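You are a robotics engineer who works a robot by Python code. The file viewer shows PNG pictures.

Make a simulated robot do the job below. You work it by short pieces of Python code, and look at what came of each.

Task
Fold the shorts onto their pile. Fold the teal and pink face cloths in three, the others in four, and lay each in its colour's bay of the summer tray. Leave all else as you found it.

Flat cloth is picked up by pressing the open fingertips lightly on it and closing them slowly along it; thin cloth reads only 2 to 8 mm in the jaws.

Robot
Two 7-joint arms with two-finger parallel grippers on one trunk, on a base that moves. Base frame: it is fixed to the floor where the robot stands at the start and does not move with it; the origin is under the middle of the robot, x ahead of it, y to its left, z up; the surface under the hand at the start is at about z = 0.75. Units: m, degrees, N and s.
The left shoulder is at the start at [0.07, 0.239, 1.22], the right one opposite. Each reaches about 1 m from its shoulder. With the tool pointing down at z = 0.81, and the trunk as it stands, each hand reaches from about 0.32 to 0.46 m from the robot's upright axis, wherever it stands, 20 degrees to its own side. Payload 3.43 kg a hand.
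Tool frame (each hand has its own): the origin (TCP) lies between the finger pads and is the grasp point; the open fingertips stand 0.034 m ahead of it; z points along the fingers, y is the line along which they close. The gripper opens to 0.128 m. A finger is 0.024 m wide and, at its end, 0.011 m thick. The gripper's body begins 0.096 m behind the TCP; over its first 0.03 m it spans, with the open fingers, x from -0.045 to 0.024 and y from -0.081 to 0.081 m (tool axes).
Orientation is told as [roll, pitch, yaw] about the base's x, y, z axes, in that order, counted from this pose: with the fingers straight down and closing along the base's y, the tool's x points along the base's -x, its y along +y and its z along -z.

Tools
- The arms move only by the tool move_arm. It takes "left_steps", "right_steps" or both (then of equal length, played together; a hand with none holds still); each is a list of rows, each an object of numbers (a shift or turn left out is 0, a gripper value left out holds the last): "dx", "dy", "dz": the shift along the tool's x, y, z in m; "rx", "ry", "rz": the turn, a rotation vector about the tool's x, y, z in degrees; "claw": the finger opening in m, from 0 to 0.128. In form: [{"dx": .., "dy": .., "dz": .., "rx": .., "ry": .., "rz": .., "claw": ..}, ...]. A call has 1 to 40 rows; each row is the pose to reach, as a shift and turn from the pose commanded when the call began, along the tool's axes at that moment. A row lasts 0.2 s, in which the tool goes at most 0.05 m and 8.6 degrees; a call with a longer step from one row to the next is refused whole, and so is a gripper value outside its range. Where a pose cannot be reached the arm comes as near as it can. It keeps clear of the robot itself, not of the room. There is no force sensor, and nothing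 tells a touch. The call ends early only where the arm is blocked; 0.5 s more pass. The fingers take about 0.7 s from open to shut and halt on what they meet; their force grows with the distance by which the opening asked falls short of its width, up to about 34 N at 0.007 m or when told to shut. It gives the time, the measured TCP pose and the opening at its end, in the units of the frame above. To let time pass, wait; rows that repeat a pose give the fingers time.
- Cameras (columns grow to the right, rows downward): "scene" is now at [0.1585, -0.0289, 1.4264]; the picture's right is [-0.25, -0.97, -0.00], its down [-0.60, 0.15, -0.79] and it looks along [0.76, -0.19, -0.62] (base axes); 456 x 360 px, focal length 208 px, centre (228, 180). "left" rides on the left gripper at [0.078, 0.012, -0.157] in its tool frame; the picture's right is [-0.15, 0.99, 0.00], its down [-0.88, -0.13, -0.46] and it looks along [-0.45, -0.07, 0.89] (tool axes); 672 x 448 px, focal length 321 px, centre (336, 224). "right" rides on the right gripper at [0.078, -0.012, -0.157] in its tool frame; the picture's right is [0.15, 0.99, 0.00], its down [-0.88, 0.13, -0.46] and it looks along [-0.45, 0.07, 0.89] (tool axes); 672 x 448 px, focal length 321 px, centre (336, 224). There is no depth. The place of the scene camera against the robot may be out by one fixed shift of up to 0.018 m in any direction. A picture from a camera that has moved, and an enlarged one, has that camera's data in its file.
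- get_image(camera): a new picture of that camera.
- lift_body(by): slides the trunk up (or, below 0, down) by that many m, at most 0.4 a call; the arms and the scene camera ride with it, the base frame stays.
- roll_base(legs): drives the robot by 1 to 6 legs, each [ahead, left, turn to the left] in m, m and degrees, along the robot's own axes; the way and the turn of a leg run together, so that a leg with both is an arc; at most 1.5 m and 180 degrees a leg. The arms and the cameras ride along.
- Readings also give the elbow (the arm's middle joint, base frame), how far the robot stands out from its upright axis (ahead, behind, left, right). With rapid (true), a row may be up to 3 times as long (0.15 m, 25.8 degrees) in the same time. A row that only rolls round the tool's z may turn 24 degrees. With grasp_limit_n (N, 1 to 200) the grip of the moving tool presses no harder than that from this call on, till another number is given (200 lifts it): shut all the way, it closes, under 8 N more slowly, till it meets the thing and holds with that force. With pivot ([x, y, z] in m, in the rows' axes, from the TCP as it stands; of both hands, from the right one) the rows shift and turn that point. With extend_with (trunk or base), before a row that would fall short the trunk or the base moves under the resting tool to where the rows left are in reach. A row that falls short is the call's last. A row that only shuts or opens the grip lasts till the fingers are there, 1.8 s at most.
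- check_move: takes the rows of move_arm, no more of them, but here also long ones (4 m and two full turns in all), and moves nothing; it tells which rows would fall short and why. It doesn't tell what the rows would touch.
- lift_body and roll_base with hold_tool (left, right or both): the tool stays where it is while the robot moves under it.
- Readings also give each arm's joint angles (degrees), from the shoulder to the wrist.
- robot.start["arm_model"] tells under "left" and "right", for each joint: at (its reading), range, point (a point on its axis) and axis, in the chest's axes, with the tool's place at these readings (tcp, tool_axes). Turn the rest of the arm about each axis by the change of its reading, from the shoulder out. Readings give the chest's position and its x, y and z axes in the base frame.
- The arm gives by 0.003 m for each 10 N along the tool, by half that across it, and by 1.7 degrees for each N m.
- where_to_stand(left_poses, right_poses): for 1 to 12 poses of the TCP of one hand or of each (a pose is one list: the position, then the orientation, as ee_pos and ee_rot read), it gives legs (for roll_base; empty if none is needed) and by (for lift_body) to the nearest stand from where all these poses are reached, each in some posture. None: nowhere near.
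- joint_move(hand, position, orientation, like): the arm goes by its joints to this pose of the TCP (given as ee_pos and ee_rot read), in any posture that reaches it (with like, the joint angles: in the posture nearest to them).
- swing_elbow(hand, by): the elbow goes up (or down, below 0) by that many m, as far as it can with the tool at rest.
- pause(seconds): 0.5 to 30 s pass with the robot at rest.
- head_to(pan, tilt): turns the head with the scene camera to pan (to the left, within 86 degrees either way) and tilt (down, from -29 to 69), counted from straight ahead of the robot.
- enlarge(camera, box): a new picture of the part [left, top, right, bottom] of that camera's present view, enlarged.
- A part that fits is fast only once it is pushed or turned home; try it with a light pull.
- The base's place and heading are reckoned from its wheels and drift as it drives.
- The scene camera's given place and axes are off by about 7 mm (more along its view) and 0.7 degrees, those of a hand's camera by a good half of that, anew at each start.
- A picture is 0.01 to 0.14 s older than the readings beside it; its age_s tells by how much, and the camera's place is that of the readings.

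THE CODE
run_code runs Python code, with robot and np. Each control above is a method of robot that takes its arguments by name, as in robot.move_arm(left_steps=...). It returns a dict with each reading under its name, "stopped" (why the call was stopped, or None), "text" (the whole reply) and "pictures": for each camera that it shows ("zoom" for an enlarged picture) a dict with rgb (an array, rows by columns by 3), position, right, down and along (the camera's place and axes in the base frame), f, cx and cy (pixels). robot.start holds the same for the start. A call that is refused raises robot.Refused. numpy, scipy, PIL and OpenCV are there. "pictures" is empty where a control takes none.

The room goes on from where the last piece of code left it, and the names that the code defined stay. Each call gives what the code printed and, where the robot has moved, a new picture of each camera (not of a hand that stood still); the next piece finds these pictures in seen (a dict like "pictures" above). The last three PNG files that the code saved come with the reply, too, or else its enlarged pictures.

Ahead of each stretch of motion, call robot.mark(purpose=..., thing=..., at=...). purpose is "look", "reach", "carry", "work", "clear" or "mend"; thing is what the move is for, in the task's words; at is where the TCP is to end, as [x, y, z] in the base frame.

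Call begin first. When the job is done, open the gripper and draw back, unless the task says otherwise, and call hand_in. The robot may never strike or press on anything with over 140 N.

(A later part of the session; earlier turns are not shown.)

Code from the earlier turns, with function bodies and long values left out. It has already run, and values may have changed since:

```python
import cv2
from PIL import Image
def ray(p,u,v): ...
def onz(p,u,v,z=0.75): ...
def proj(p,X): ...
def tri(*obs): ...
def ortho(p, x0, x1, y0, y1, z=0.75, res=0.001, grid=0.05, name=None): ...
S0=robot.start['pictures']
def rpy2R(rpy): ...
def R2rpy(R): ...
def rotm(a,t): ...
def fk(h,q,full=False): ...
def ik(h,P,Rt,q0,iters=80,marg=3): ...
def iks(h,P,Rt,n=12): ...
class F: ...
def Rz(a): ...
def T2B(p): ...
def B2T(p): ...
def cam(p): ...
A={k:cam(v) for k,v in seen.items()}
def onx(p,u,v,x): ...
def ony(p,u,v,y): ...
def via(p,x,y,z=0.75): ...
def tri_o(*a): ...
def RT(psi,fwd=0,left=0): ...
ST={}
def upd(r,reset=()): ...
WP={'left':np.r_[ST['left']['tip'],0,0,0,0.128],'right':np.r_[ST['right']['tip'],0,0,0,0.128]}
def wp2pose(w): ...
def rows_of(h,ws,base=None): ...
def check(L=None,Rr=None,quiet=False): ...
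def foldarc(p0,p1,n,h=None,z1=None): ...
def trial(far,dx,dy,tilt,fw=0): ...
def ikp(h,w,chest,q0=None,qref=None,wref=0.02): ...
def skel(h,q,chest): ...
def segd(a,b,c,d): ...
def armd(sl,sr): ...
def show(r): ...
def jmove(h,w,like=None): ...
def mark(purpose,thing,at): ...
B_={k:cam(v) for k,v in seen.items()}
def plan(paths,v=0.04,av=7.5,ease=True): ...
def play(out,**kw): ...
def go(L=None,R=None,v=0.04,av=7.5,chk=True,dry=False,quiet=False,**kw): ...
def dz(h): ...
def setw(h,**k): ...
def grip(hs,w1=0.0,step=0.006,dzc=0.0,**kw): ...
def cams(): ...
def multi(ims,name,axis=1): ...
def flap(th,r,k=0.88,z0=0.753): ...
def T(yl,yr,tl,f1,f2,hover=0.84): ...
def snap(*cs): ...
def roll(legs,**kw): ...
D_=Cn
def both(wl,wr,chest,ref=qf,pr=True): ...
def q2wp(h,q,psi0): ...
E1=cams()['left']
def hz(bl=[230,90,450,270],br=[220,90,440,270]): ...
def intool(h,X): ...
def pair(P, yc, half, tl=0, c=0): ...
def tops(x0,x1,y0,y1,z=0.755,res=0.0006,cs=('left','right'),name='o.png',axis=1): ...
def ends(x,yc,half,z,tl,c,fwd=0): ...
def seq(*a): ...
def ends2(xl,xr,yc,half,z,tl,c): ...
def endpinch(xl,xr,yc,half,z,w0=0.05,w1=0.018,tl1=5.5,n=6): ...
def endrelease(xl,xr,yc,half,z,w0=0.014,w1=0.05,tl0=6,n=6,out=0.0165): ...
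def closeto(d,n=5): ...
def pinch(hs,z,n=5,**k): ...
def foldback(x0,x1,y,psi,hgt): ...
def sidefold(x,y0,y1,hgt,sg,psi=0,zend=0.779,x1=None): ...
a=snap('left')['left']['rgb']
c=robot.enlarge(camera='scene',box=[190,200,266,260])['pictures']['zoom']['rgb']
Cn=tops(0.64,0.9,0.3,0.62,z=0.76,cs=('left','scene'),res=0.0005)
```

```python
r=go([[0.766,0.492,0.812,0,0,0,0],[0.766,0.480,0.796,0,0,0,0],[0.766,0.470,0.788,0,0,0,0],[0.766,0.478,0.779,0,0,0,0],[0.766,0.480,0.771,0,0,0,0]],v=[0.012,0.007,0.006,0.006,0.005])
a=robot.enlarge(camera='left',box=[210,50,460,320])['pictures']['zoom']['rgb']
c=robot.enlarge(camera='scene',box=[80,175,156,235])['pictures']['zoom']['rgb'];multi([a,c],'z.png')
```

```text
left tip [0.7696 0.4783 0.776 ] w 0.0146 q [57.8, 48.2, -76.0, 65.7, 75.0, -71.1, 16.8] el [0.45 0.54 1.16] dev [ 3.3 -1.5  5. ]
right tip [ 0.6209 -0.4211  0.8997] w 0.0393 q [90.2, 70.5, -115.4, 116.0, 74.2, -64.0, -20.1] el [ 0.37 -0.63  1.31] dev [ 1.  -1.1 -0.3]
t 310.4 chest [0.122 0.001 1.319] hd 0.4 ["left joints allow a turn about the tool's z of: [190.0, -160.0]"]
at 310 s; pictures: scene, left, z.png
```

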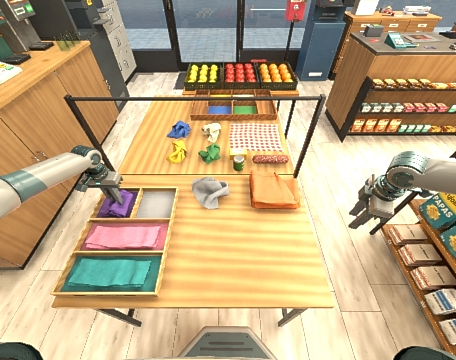

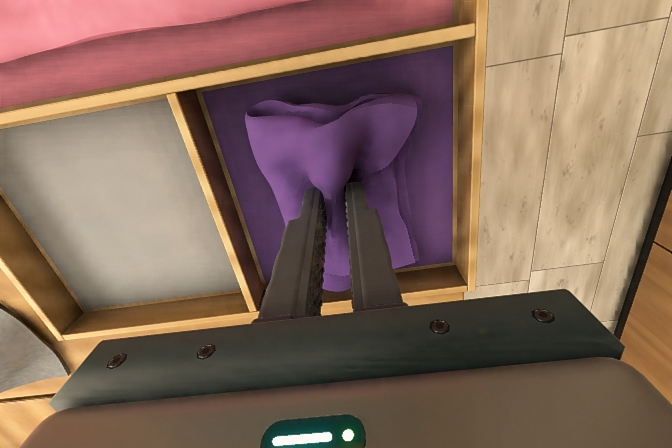

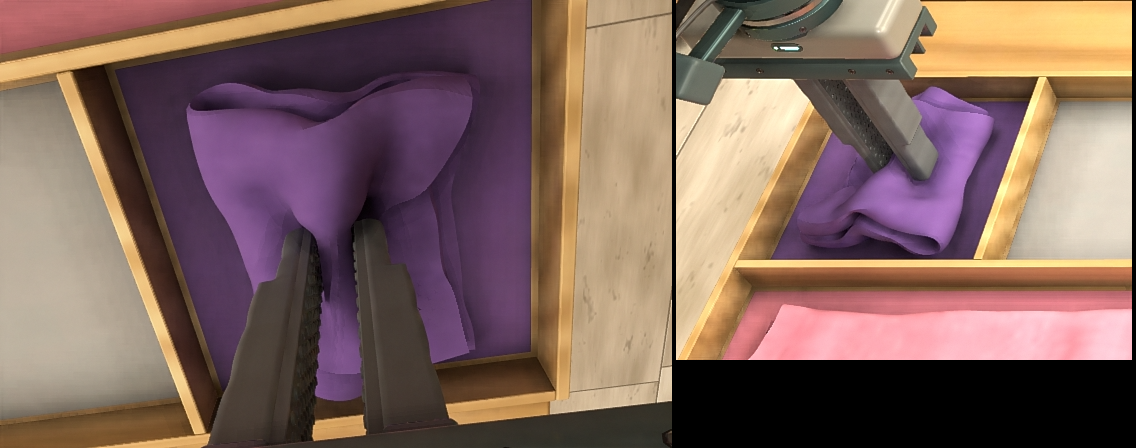

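```python
mark('clear','purple face cloth',[0.75,0.46,0.88])
rows=[[0.7635,0.481,0.7735,0,0,0,0.015]]
for i in range(7): rows.append([0.7635-0.0001*i,0.481,0.7735-0.0005*i,0,0,0,0.015+0.007*(i+1)])
r=play({'left':np.array(rows)});show(r)
r=go([[0.763,0.481,0.795,0,0,0,0.064],[0.765,0.46,0.86,0,0,0,0.064]],v=[0.012,0.025])
Cn=tops(0.64,0.9,0.3,0.62,z=0.768,cs=('left','scene'),res=0.0005)
a=robot.enlarge(camera='left',box=[260,60,500,290])['pictures']['zoom']['rgb']
c=robot.enlarge(camera='scene',box=[80,175,156,235])['pictures']['zoom']['rgb'];multi([a,c],'z.png')
```

```text
left tip [0.764  0.4806 0.7735] w 0.0634 q [57.3, 48.5, -75.9, 66.3, 74.7, -70.9, 17.1] el [0.44 0.54 1.16] dev [ 0.9 -0.4  3. ]
right tip [ 0.6215 -0.4192  0.9001] w 0.0393 q [90.2, 70.5, -115.4, 116.0, 74.2, -64.1, -20.1] el [ 0.37 -0.63  1.31] dev [1.5 0.7 0.1]
t 312.7 chest [0.122 0.001 1.319] hd 0.4 ["left joints allow a turn about the tool's z of: [190.0, -160.0]"]
left tip [0.765  0.4601 0.8602] w 0.0635 q [62.5, 52.1, -73.7, 77.3, 75.0, -80.2, 23.5] el [0.44 0.57 1.2 ] dev [-0.3  0.2  0.2]
right tip [ 0.622  -0.4189  0.9002] w 0.0393 q [90.2, 70.5, -115.4, 116.1, 74.2, -64.1, -20.1] el [ 0.37 -0.63  1.31] dev [2.  1.1 0.2]
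t 314.5 chest [0.123 0.003 1.319] hd 0.4 ["left joints allow a turn about the tool's z of: [190.0, -150.0]"]
at 314 s; pictures: scene, left, o.png, z.png
```

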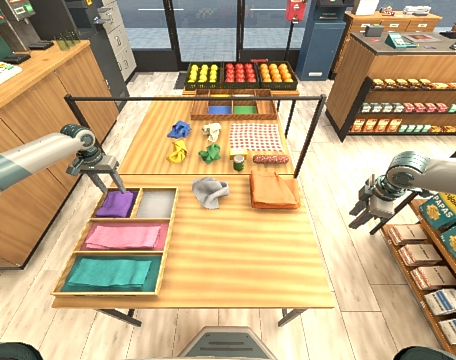

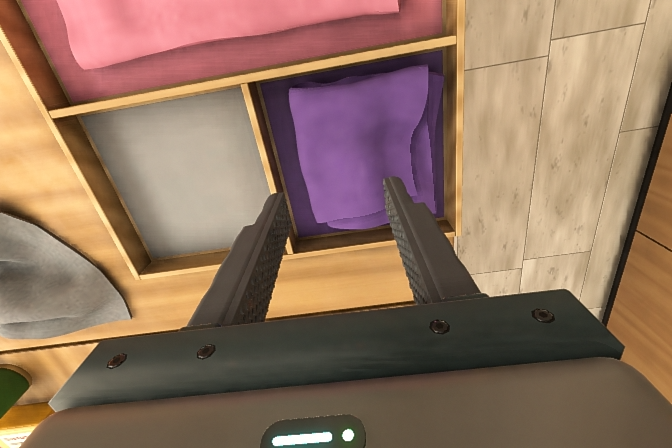

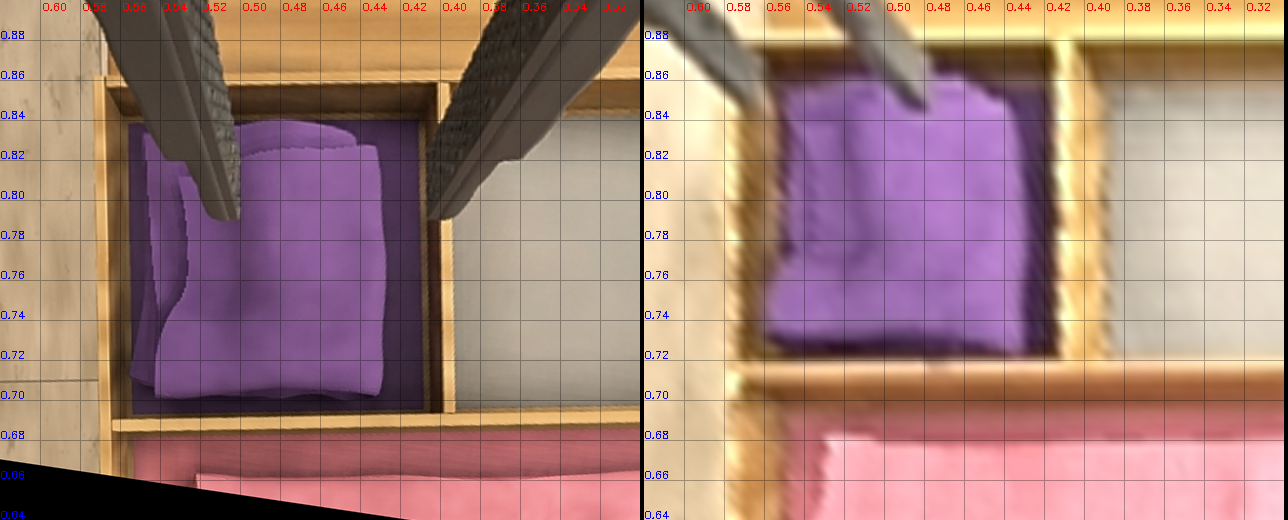

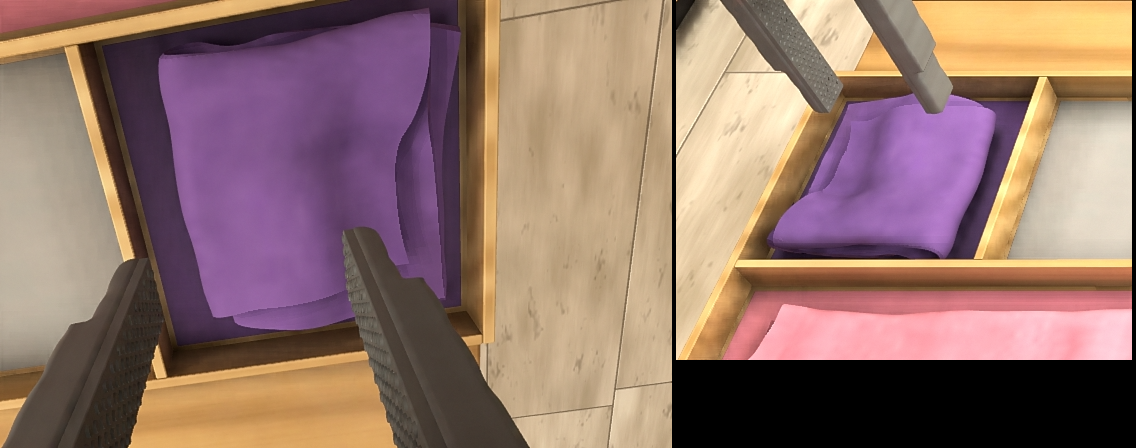

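```python
g=robot.enlarge(camera='scene',box=[180,165,240,217])['pictures']['zoom'];G0=cam(g)
Image.fromarray(g['rgb']).resize((912,720),Image.BICUBIC).save('z.png')
ims=[ortho(p,0.72,0.98,-0.04,0.22,z=0.765,res=0.0005,grid=0.02) for p in (A['left'],B_['left'],D_['right'])]
multi(ims,'o.png')
def crop(p,c,s=0.13,n=520):
    uv=proj(p,c);rr=int(p['f']*s/np.linalg.norm(np.array(c)-p['position']));u,v=int(uv[0]),int(uv[1])
    im=np.pad(p['rgb'],((300,300),(300,300),(0,0)))[v+300-rr:v+300+rr,u+300-rr:u+300+rr]
    return cv2.resize(im,(n,n),interpolation=cv2.INTER_CUBIC)
multi([crop(p,[0.84,0.09,0.77]) for p in (D_['left'],E1,cam(S0['right']) )],'o2.png')
```

```text
at 314 s; pictures: z.png, o.png, o2.png
```

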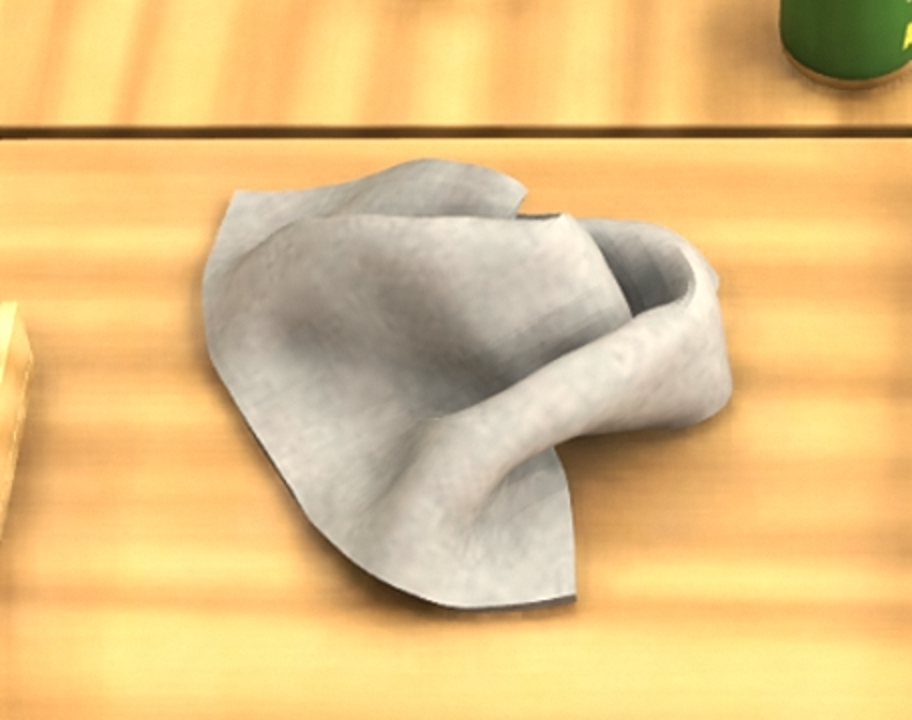

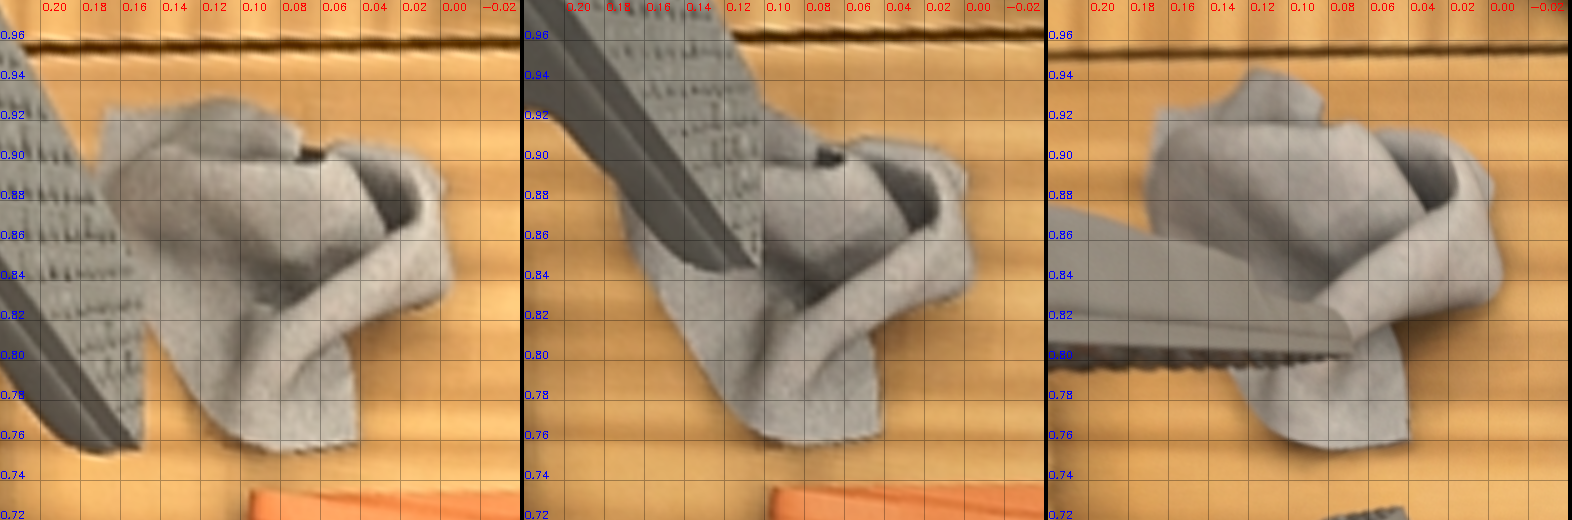

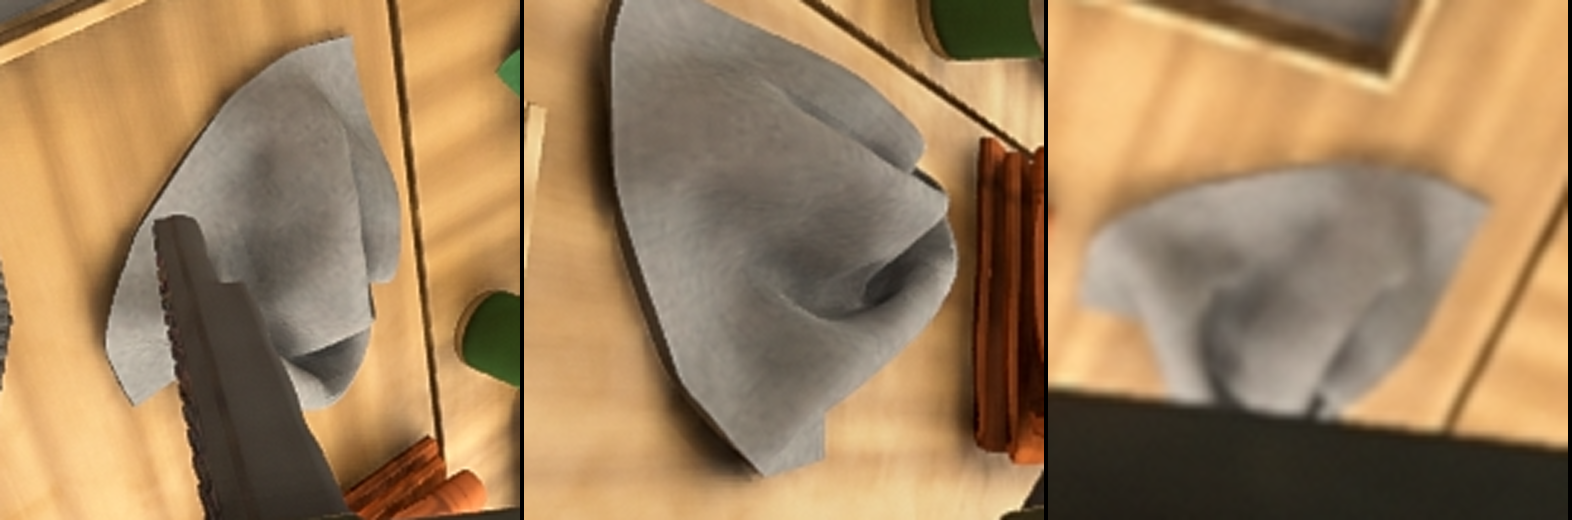

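```python
Lh=[[0.82,0.34,0.88,-90,8,-2,0.045],[0.895,0.225,0.83,-180,15,-4,0.034]]
Rh=[[0.70,-0.16,0.88,85,5,2,0.036],[0.772,0.058,0.80,90,4,2,0.036]]
go(Lh+[[0.895,0.225,0.83,-180,15,-4,0.034],[0.895,0.225,0.83,-180,15,-4,0.034],[0.912,0.158,0.752,-180,15,-4,0.034],[0.85,0.14,0.85,-150,20,-4,0],[0.70,0.076,1.03,-90,15,0,0]],
   Rh+[[0.772,0.058,0.752,90,4,2,0.036],[0.765,0.05,0.765,90,22,16,0],[0.765,0.05,0.765,90,22,16,0],[0.73,-0.01,0.85,90,22,12,0],[0.70,-0.136,1.03,90,15,0,0]],dry=True)
mark('reach','grey face cloth',[0.772,0.058,0.83])
r=go(Lh,Rh)
Cn=tops(0.72,0.98,-0.04,0.24,z=0.755,res=0.0005)
```

```text
CHECK 58 left hand would fall short: row 30 (row 30: the arm is stretched; short by 0.007 m and 212.0 degrees; another posture of the arm reaches the last pose; with extend_with the robot looks for a place from which the rows are in reach)
left tip [0.8952 0.2259 0.83  ] w 0.0348 q [70.7, 29.5, -90.5, 68.5, 69.8, -60.3, -137.2] el [0.55 0.43 1.19] dev [ 0.1  1.  -0.1]
right tip [0.7722 0.0573 0.8001] w 0.0368 q [75.7, 3.6, -107.5, 67.8, 79.5, -64.6, -20.6] el [ 0.61 -0.23  1.2 ] dev [ 0.3 -0.5  0.1]
t 321.7 chest [0.125 0.004 1.319] hd 0.4 ["left joints allow a turn about the tool's z of: [30.0, -360.0]", "right joints allow a turn about the tool's z of: [200.0, -150.0]"]
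at 322 s; pictures: scene, right, left, o.png
```

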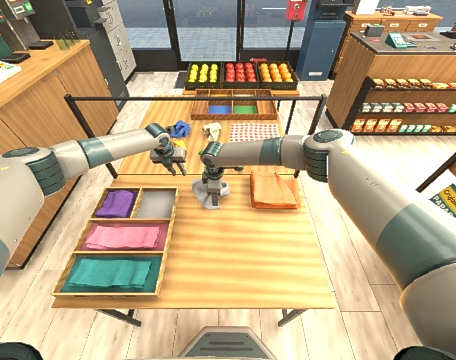

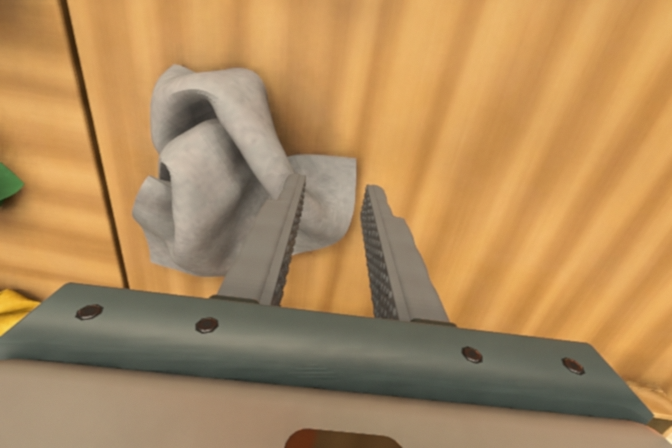

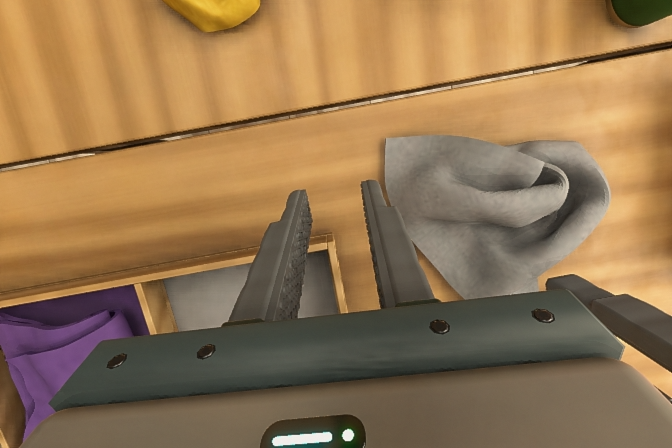

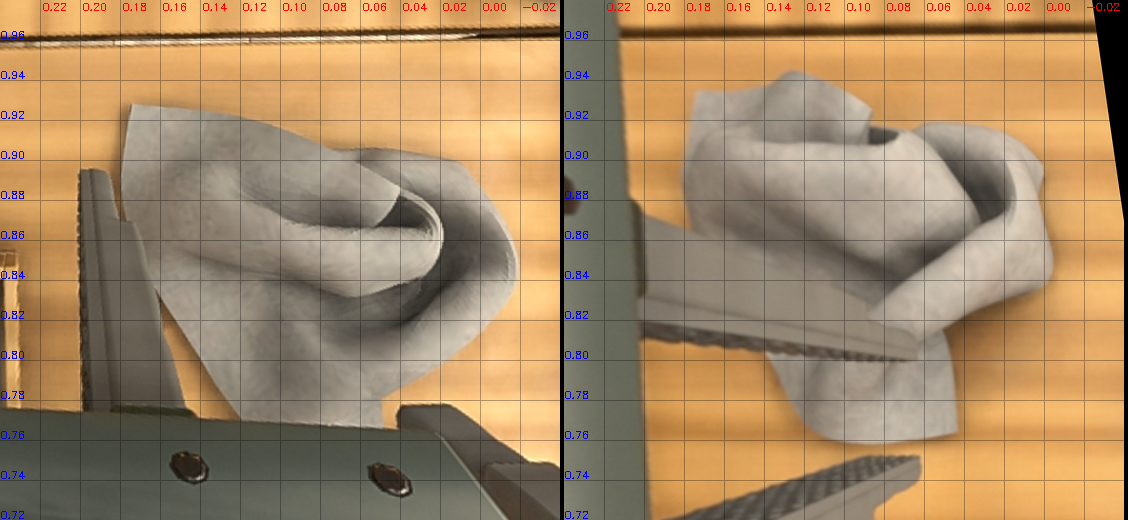

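```python
Cn=snap()
print(WP)
print('A',onz(Cn['right'],356,158,0.755),onz(Cn['right'],355,190,0.755),onz(Cn['right'],350,225,0.755))
print('B',onz(Cn['left'],386,138,0.755),onz(Cn['left'],385,170,0.755),onz(Cn['left'],420,136,0.757))
hz([350,110,510,250],[260,120,400,270])
Lw=WP['left'].copy()
go([Lw,Lw,[0.912,0.164,0.752,-180,15,-4,0.034],[0.86,0.145,0.84,-155,20,-4,0],[0.76,0.10,0.97,-115,20,-2,0],[0.69,0.076,1.03,-90,15,0,0]],
   [[0.7735,0.057,0.752,90,4,0,0.034],[0.768,0.052,0.765,90,22,16,0],[0.768,0.052,0.765,90,22,16,0],[0.74,0.0,0.84,90,22,14,0],[0.705,-0.09,0.97,90,18,6,0],[0.69,-0.132,1.03,90,15,0,0]],dry=True);
```

```text
{'left': array([   0.895,    0.225,    0.83 , -180.   ,   15.   ,   -4.   ,    0.034]), 'right': array([ 0.772,  0.058,  0.8  , 90.   ,  4.   ,  2.   ,  0.036])}
A [0.7643 0.0431 0.755 ] [0.7604 0.0683 0.755 ] [0.7589 0.0997 0.755 ]
B [0.9283 0.1741 0.755 ] [0.902  0.1784 0.755 ] [0.9254 0.146  0.757 ]
CHECK 27 every row is in reach
at 322 s; pictures: scene, z.png
```

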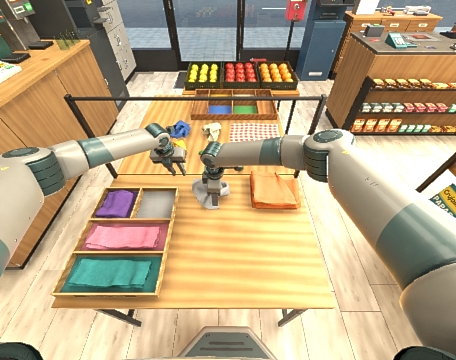

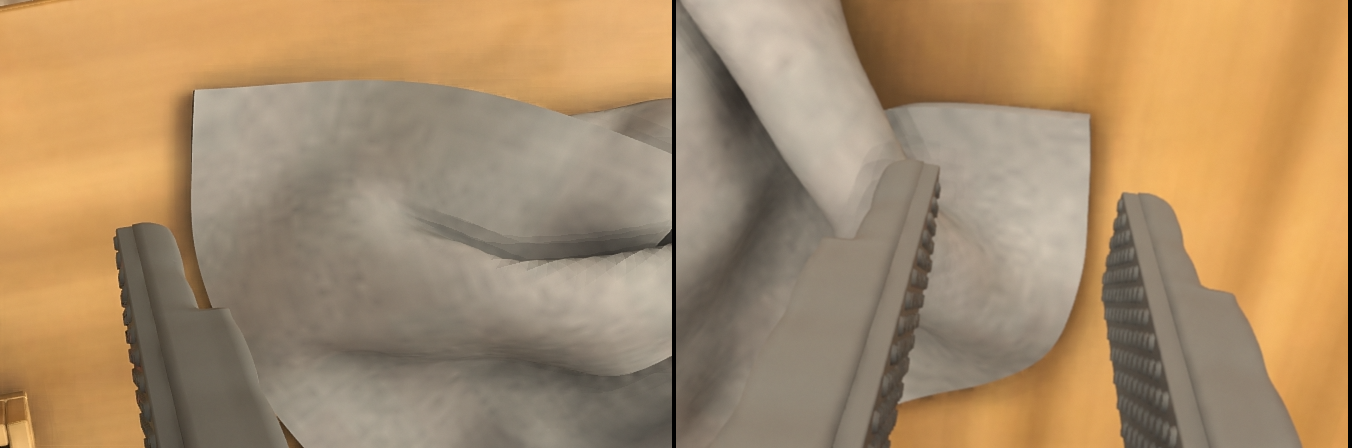

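```python
mark('reach','grey face cloth',[0.774,0.058,0.785])
r=go(R=[[0.7745,0.058,0.768,90,4,0,0.036],[0.7745,0.058,0.750,90,4,0,0.036]],v=[0.014,0.007],quiet=True);print(dz('right'))
mark('work','grey face cloth',[0.774,0.058,0.785])
r=pinch(['right'],0.748,n=5,fwd=2)
a=robot.enlarge(camera='right',box=[250,130,430,250])['pictures']['zoom']['rgb']
if ST['right']['w']>0.002:
    r=go(R=[[0.772,0.056,0.768,90,22,16,0]],v=0.012)
Cn=snap('left');multi([a,ortho(Cn['left'],0.76,0.98,0.0,0.24,z=0.755,res=0.0005,grid=0.02)],'z.png')
```

```text
3.982822291165977
left tip [0.8945 0.225  0.8311] w 0.0348 q [70.7, 29.4, -90.5, 68.3, 69.8, -60.3, -137.3] el [0.55 0.43 1.19] dev [-0.7  0.1  1. ]
right tip [0.7796 0.059  0.7552] w 0.007 q [71.5, -0.8, -108.4, 56.5, 80.8, -63.5, -26.6] el [ 0.59 -0.19  1.17] dev [4.7 1.  7.2]
t 324.6 chest [0.124 0.003 1.319] hd 0.4 ["right joints allow a turn about the tool's z of: [200.0, -140.0]"]
left tip [0.8949 0.2246 0.831 ] w 0.0348 q [70.7, 29.5, -90.5, 68.5, 69.8, -60.3, -137.2] el [0.55 0.43 1.19] dev [-0.3 -0.3  0.9]
right tip [0.7728 0.056  0.7669] w 0.006 q [71.0, 13.9, -111.4, 85.3, 46.3, -46.0, 1.3] el [ 0.58 -0.31  1.17] dev [ 0.8 -0.  -1.1]
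t 326.5 chest [0.126 0.003 1.319] hd 0.4 ["right joints allow a turn about the tool's z of: [240.0, -210.0]"]
at 327 s; pictures: scene, right, z.png
```

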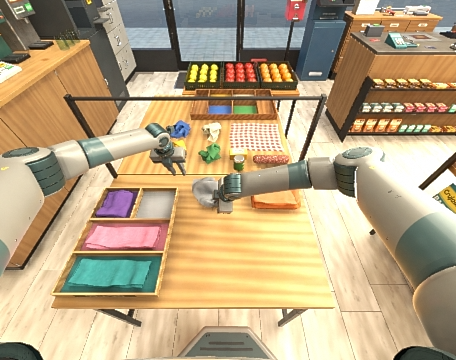

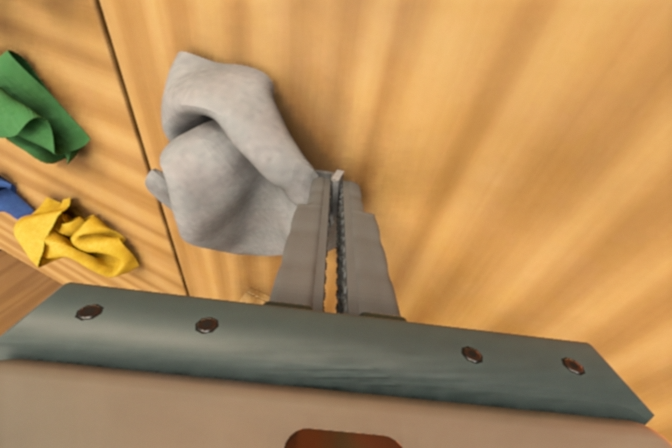

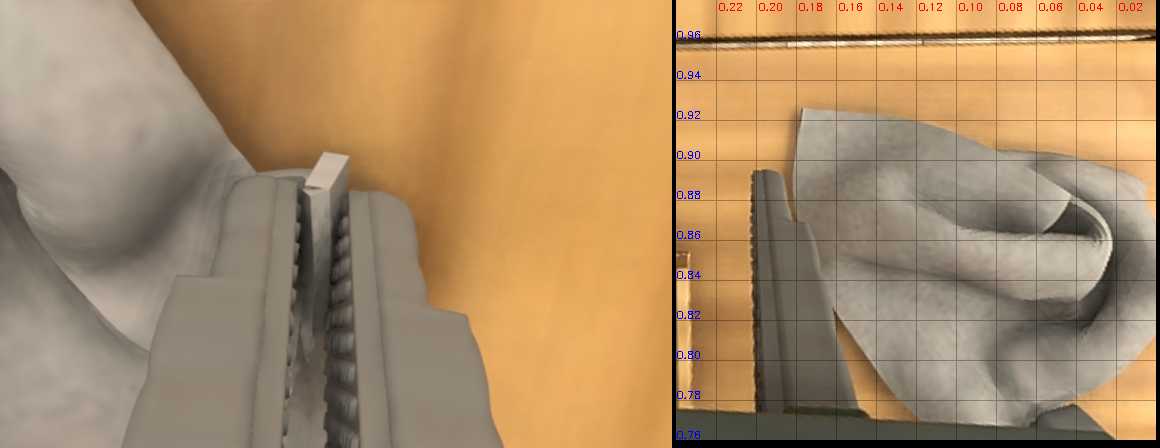

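```python
mark('reach','grey face cloth',[0.905,0.168,0.787])
r=go(L=[[0.908,0.172,0.785,-180,13,-4,0.034],[0.914,0.168,0.768,-180,13,-4,0.034],[0.914,0.168,0.753,-180,13,-4,0.034]],v=[0.022,0.012,0.007])
a=robot.enlarge(camera='left',box=[250,130,430,250])['pictures']['zoom']['rgb'];multi([a],'z.png')
```

```text
left tip [0.9142 0.1671 0.7575] w 0.0352 q [65.6, 15.8, -89.2, 47.1, 71.7, -56.5, -145.3] el [0.57 0.33 1.15] dev [ 0.2 -0.8  4.5]
right tip [0.7726 0.0555 0.767 ] w 0.006 q [71.0, 13.9, -111.4, 85.2, 46.5, -46.0, 1.3] el [ 0.59 -0.3   1.17] dev [ 0.6 -0.4 -0.9]
t 328.5 chest [0.125 0.003 1.319] hd 0.4 ["left joints allow a turn about the tool's z of: [20.0, -330.0]"]
at 328 s; pictures: scene, left, z.png
```

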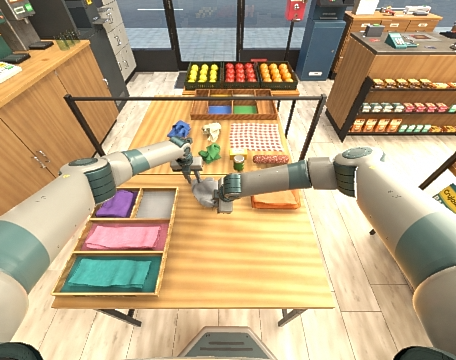

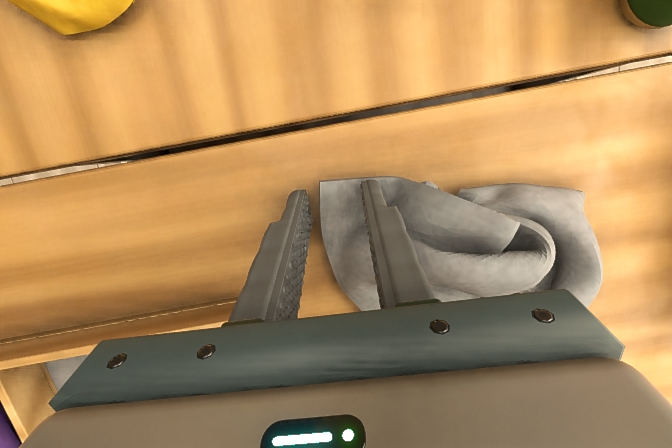

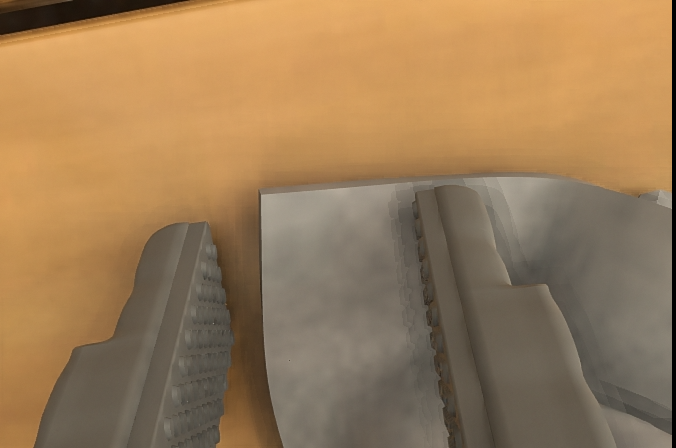

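```python
mark('work','grey face cloth',[0.905,0.168,0.787])
r=pinch(['left'],0.7525,n=5,left=-3)
a=robot.enlarge(camera='left',box=[250,130,430,250])['pictures']['zoom']['rgb'];multi([a],'z.png')
```

```text
left tip [0.9148 0.1666 0.7571] w 0.0077 q [65.7, 15.3, -89.5, 46.9, 71.0, -56.8, -144.5] el [0.57 0.33 1.15] dev [ 0.7 -1.2  4.5]
right tip [0.7724 0.0554 0.7669] w 0.006 q [71.0, 13.8, -111.4, 85.1, 46.5, -45.9, 1.2] el [ 0.59 -0.3   1.17] dev [ 0.5 -0.5 -1. ]
t 329.7 chest [0.124 0.003 1.319] hd 0.4 ["left joints allow a turn about the tool's z of: [20.0, -330.0]"]
at 330 s; pictures: scene, left, z.png
```

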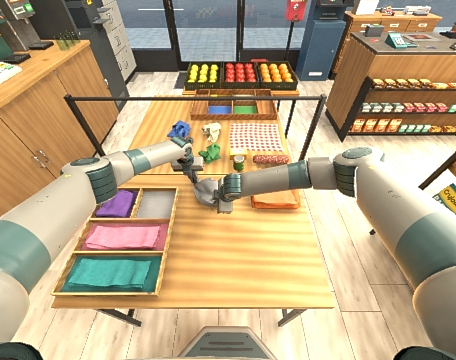

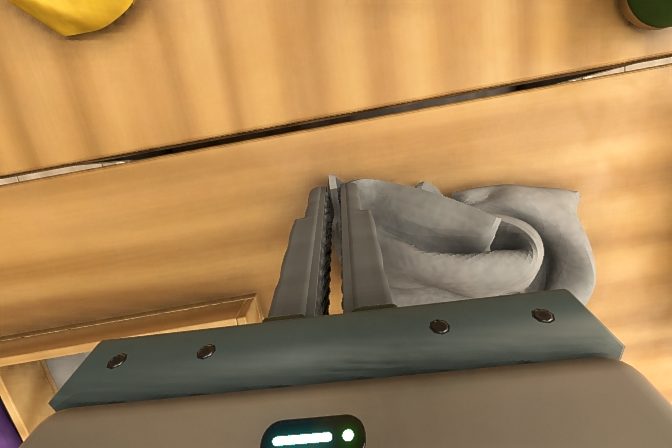

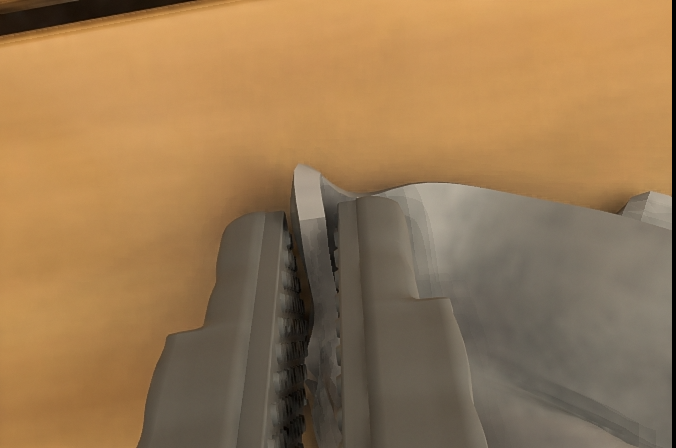

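```python
mark('carry','grey face cloth',[0.68,0.076,1.06])
L=[[0.905,0.165,0.785,-178,16,-4,0],[0.85,0.145,0.85,-155,20,-4,0],[0.755,0.105,0.97,-115,20,-2,0],[0.68,0.077,1.03,-90,15,0,0]]
R=[[0.762,0.045,0.79,90,22,16,0],[0.73,-0.005,0.85,90,22,14,0],[0.695,-0.09,0.97,90,18,6,0],[0.68,-0.137,1.03,90,15,0,0]]
r=go(L,R,v=[0.012,0.022,0.028,0.022])
c=robot.enlarge(camera='scene',box=[185,150,295,237])['pictures']['zoom']['rgb'];Image.fromarray(c).resize((912,720),Image.BICUBIC).save('z.png')
```

```text
left tip [0.6815 0.0763 1.0301] w 0.0025 q [76.3, 26.6, -77.7, 119.2, 66.7, -100.6, -3.2] el [0.57 0.41 1.23] dev [ 1.4 -0.6  0.1]
right tip [ 0.6793 -0.1372  1.0297] w 0.006 q [101.4, 35.8, -109.0, 123.4, 75.5, -74.3, 0.3] el [ 0.55 -0.46  1.38] dev [-0.6 -0.2 -0.2]
t 334.7 chest [0.124 0.003 1.319] hd 0.4 ["left joints allow a turn about the tool's z of: [180.0, -180.0]", "right joints allow a turn about the tool's z of: [180.0, -180.0]"]
at 335 s; pictures: scene, right, left, z.png
```

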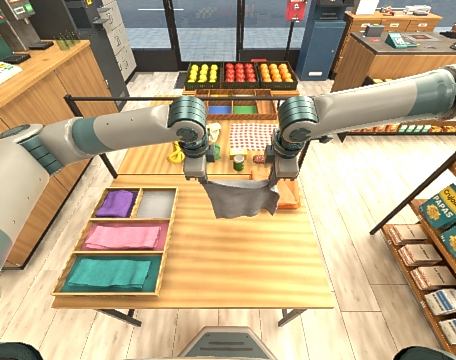

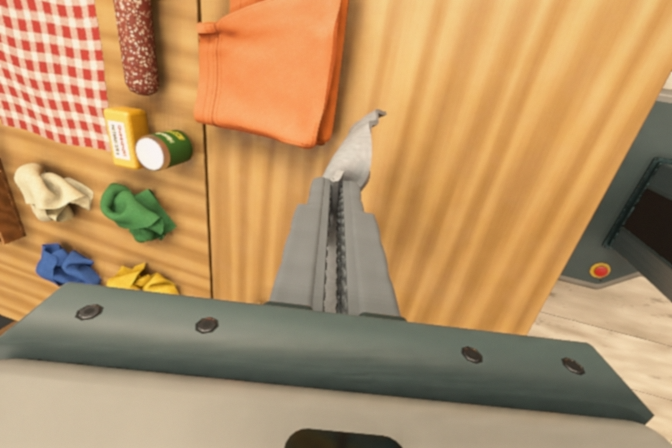

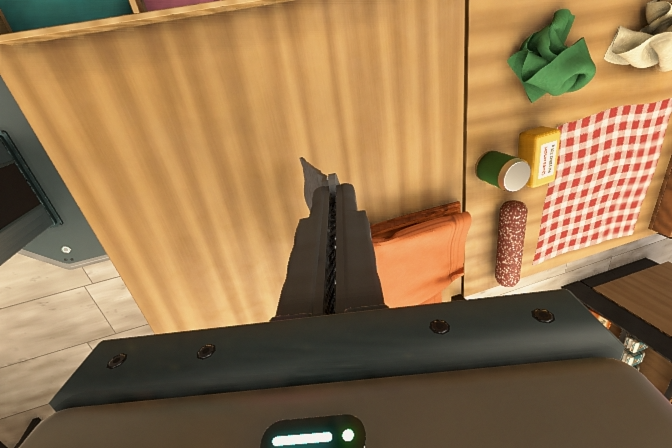

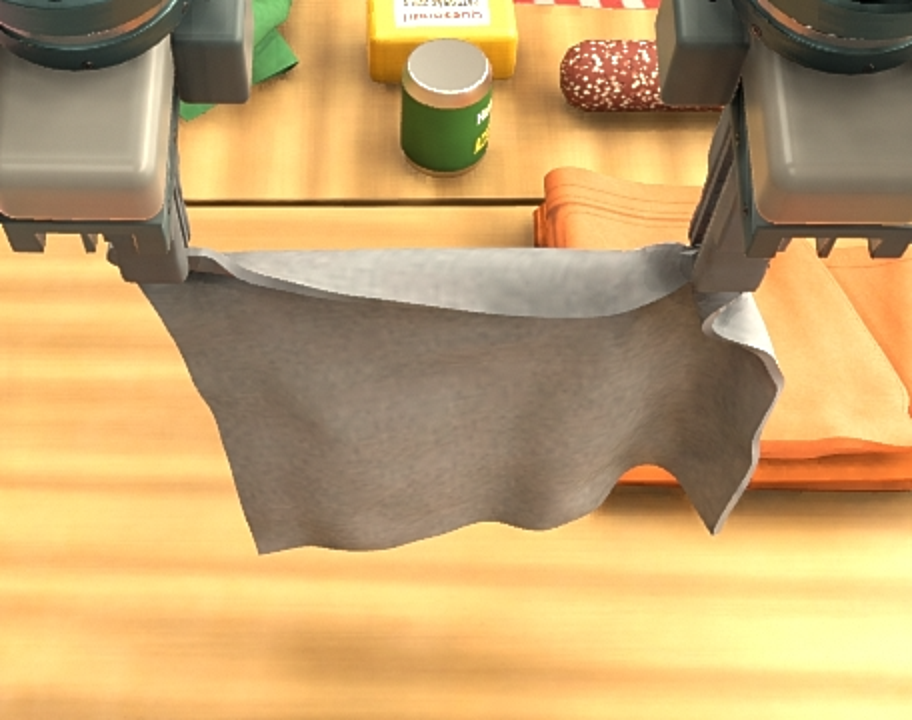

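```python
Cn=snap()
zz=cam(robot.enlarge(camera='scene',box=[185,150,295,237])['pictures']['zoom'])
print(tri((Cn['left'],301,158),(zz,130,276.5)))
print(tri((Cn['right'],385,113),(zz,358,266.5)))
hz([270,130,400,230],[290,95,440,215]);
```

```text
(array([0.6855, 0.0536, 0.8349]), [array([1.9, 2. ]), array([-3. ,  2.1])])
(array([ 0.6836, -0.1623,  0.8498]), [array([-7.3,  7.7]), array([10.8,  6.8])])
at 338 s; pictures: z.png
```

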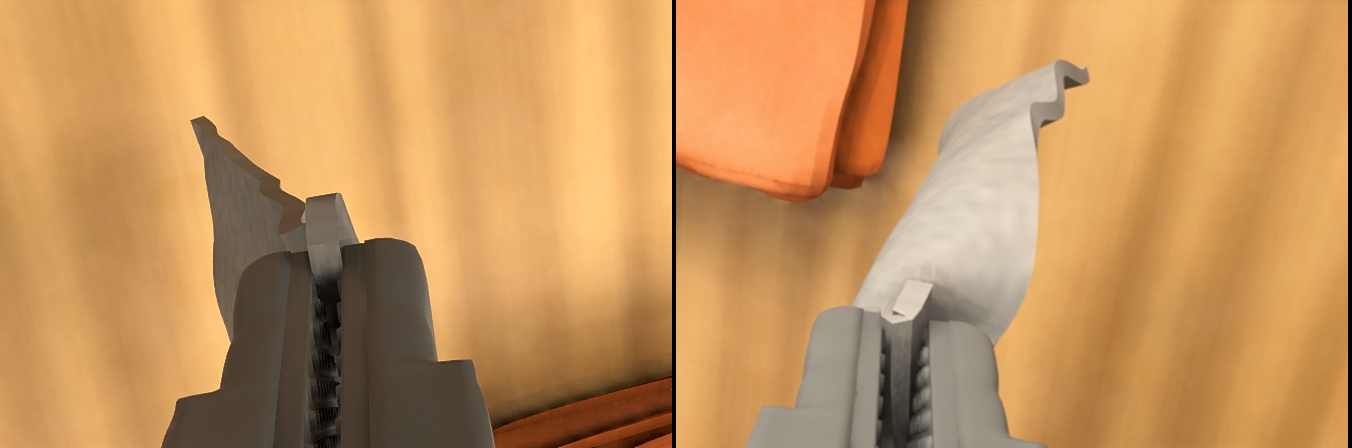

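```python
mark('work','grey face cloth',[0.48,0.076,0.885])
P=[(0.68,0.992,14),(0.66,0.968,13),(0.62,0.945,12),(0.565,0.908,8),(0.515,0.872,3),(0.478,0.853,0)]
L=[[x,0.077,z,-90,f,0,0] for x,z,f in P];R=[[x,-0.136,z-0.015,90,f,0,0] for x,z,f in P]
r=go(L,R,v=[0.02,0.012,0.014,0.014,0.014,0.014])
Cn=tops(0.42,0.72,-0.2,0.15)
c=robot.enlarge(camera='scene',box=[190,205,290,285])['pictures']['zoom']['rgb'];Image.fromarray(c).resize((912,720),Image.BICUBIC).save('z.png')
```

```text
left tip [0.4779 0.0782 0.8516] w 0.0025 q [55.1, 27.2, -89.5, 131.4, 56.2, -98.6, 10.8] el [0.51 0.42 1.09] dev [-0.   1.1 -1.4]
right tip [ 0.4787 -0.1339  0.8377] w 0.006 q [78.4, 32.7, -120.0, 134.2, 56.1, -72.5, 20.2] el [ 0.56 -0.44  1.23] dev [ 0.7  2.  -0.3]
t 342.5 chest [0.123 0.002 1.319] hd 0.4 ["left joints allow a turn about the tool's z of: [220.0, -170.0]", "right joints allow a turn about the tool's z of: [180.0, -210.0]"]
at 343 s; pictures: scene, right, left, o.png, z.png
```

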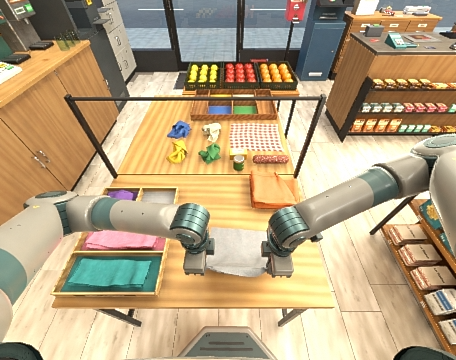

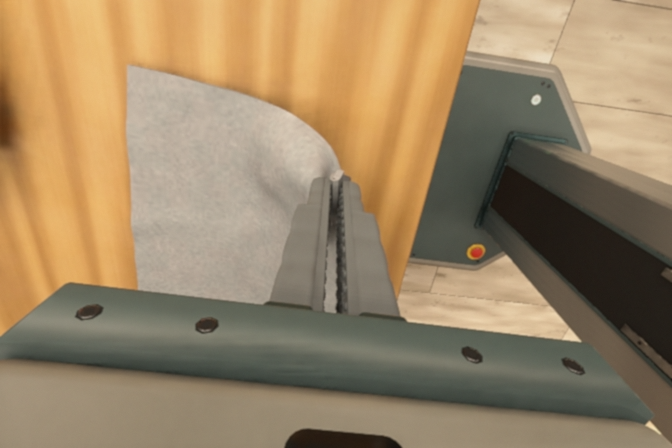

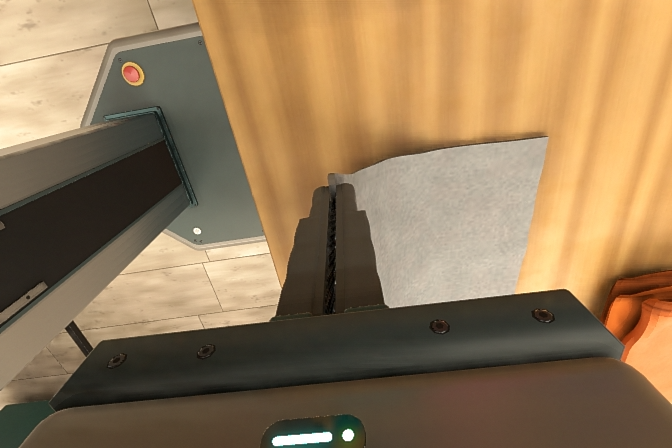

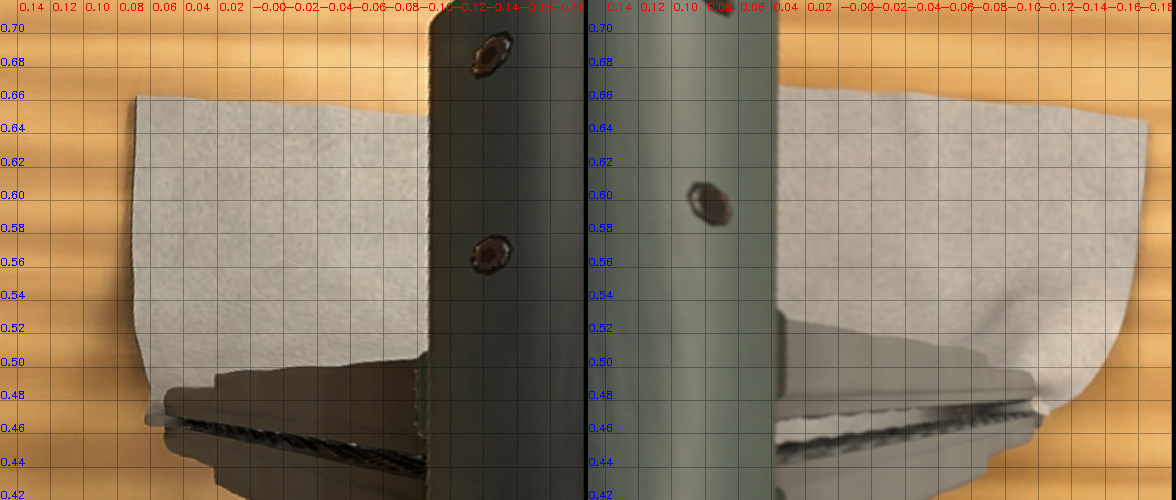

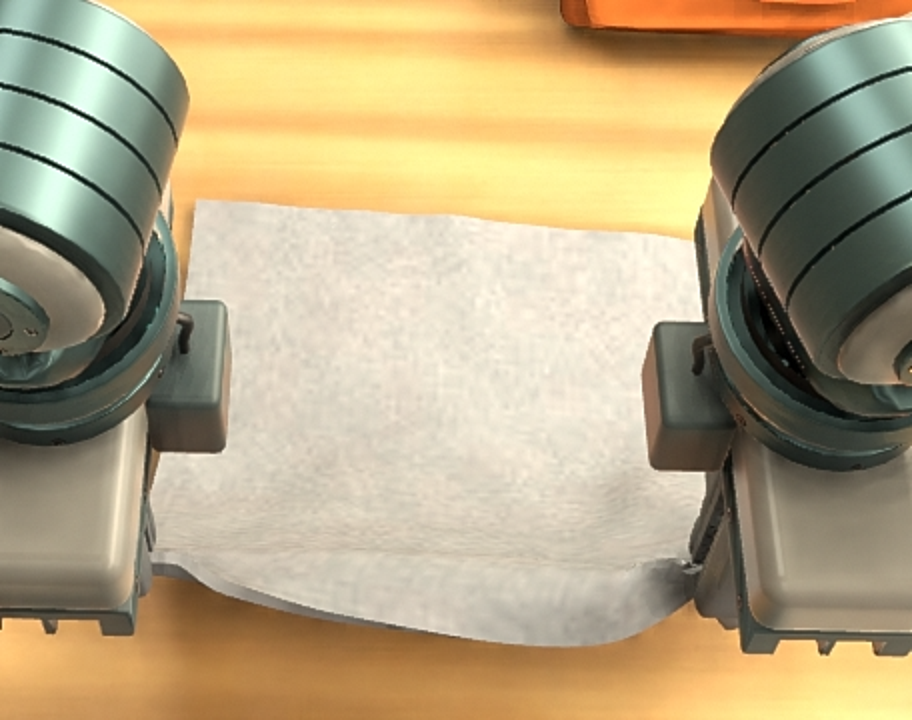

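```python
mark('work','grey face cloth',[0.665,0.051,0.795])
L=[[0.525,0.068,0.868,-92,-8,0,0],[0.595,0.058,0.838,-94,-24,0,0],[0.636,0.053,0.792,-94,-35,0,0],[0.647,0.052,0.768,-94,-40,0,0]]
R=[[0.512,-0.146,0.849,88,-8,0,0],[0.569,-0.156,0.825,86,-24,0,0],[0.603,-0.161,0.788,86,-35,0,0],[0.612,-0.162,0.769,86,-40,0,0]]
r=go(L,R,v=0.014)
Cn=tops(0.48,0.72,-0.22,0.12,z=0.757)
a,b=hz([220,110,460,270],[220,110,460,270])
c=robot.enlarge(camera='scene',box=[195,205,295,285])['pictures']['zoom']['rgb'];Image.fromarray(c).resize((912,720),Image.BICUBIC).save('z2.png')
```

```text
left tip [0.6489 0.0513 0.7676] w 0.0025 q [59.1, 2.8, -82.5, 41.7, 89.5, -101.6, -55.1] el [0.56 0.23 1.1 ] dev [ 1.6 -0.7 -0.2]
right tip [ 0.6125 -0.1622  0.7699] w 0.006 q [70.9, 20.3, -113.2, 64.5, 114.5, -84.3, -46.4] el [ 0.58 -0.35  1.17] dev [ 0.3 -0.3  1.1]
t 346.6 chest [0.125 0.001 1.32 ] hd 0.4 ["left joints allow a turn about the tool's z of: [110.0, -230.0]", "right joints allow a turn about the tool's z of: [230.0, -120.0]"]
at 347 s; pictures: scene, right, left, o.png, z.png, z2.png
```

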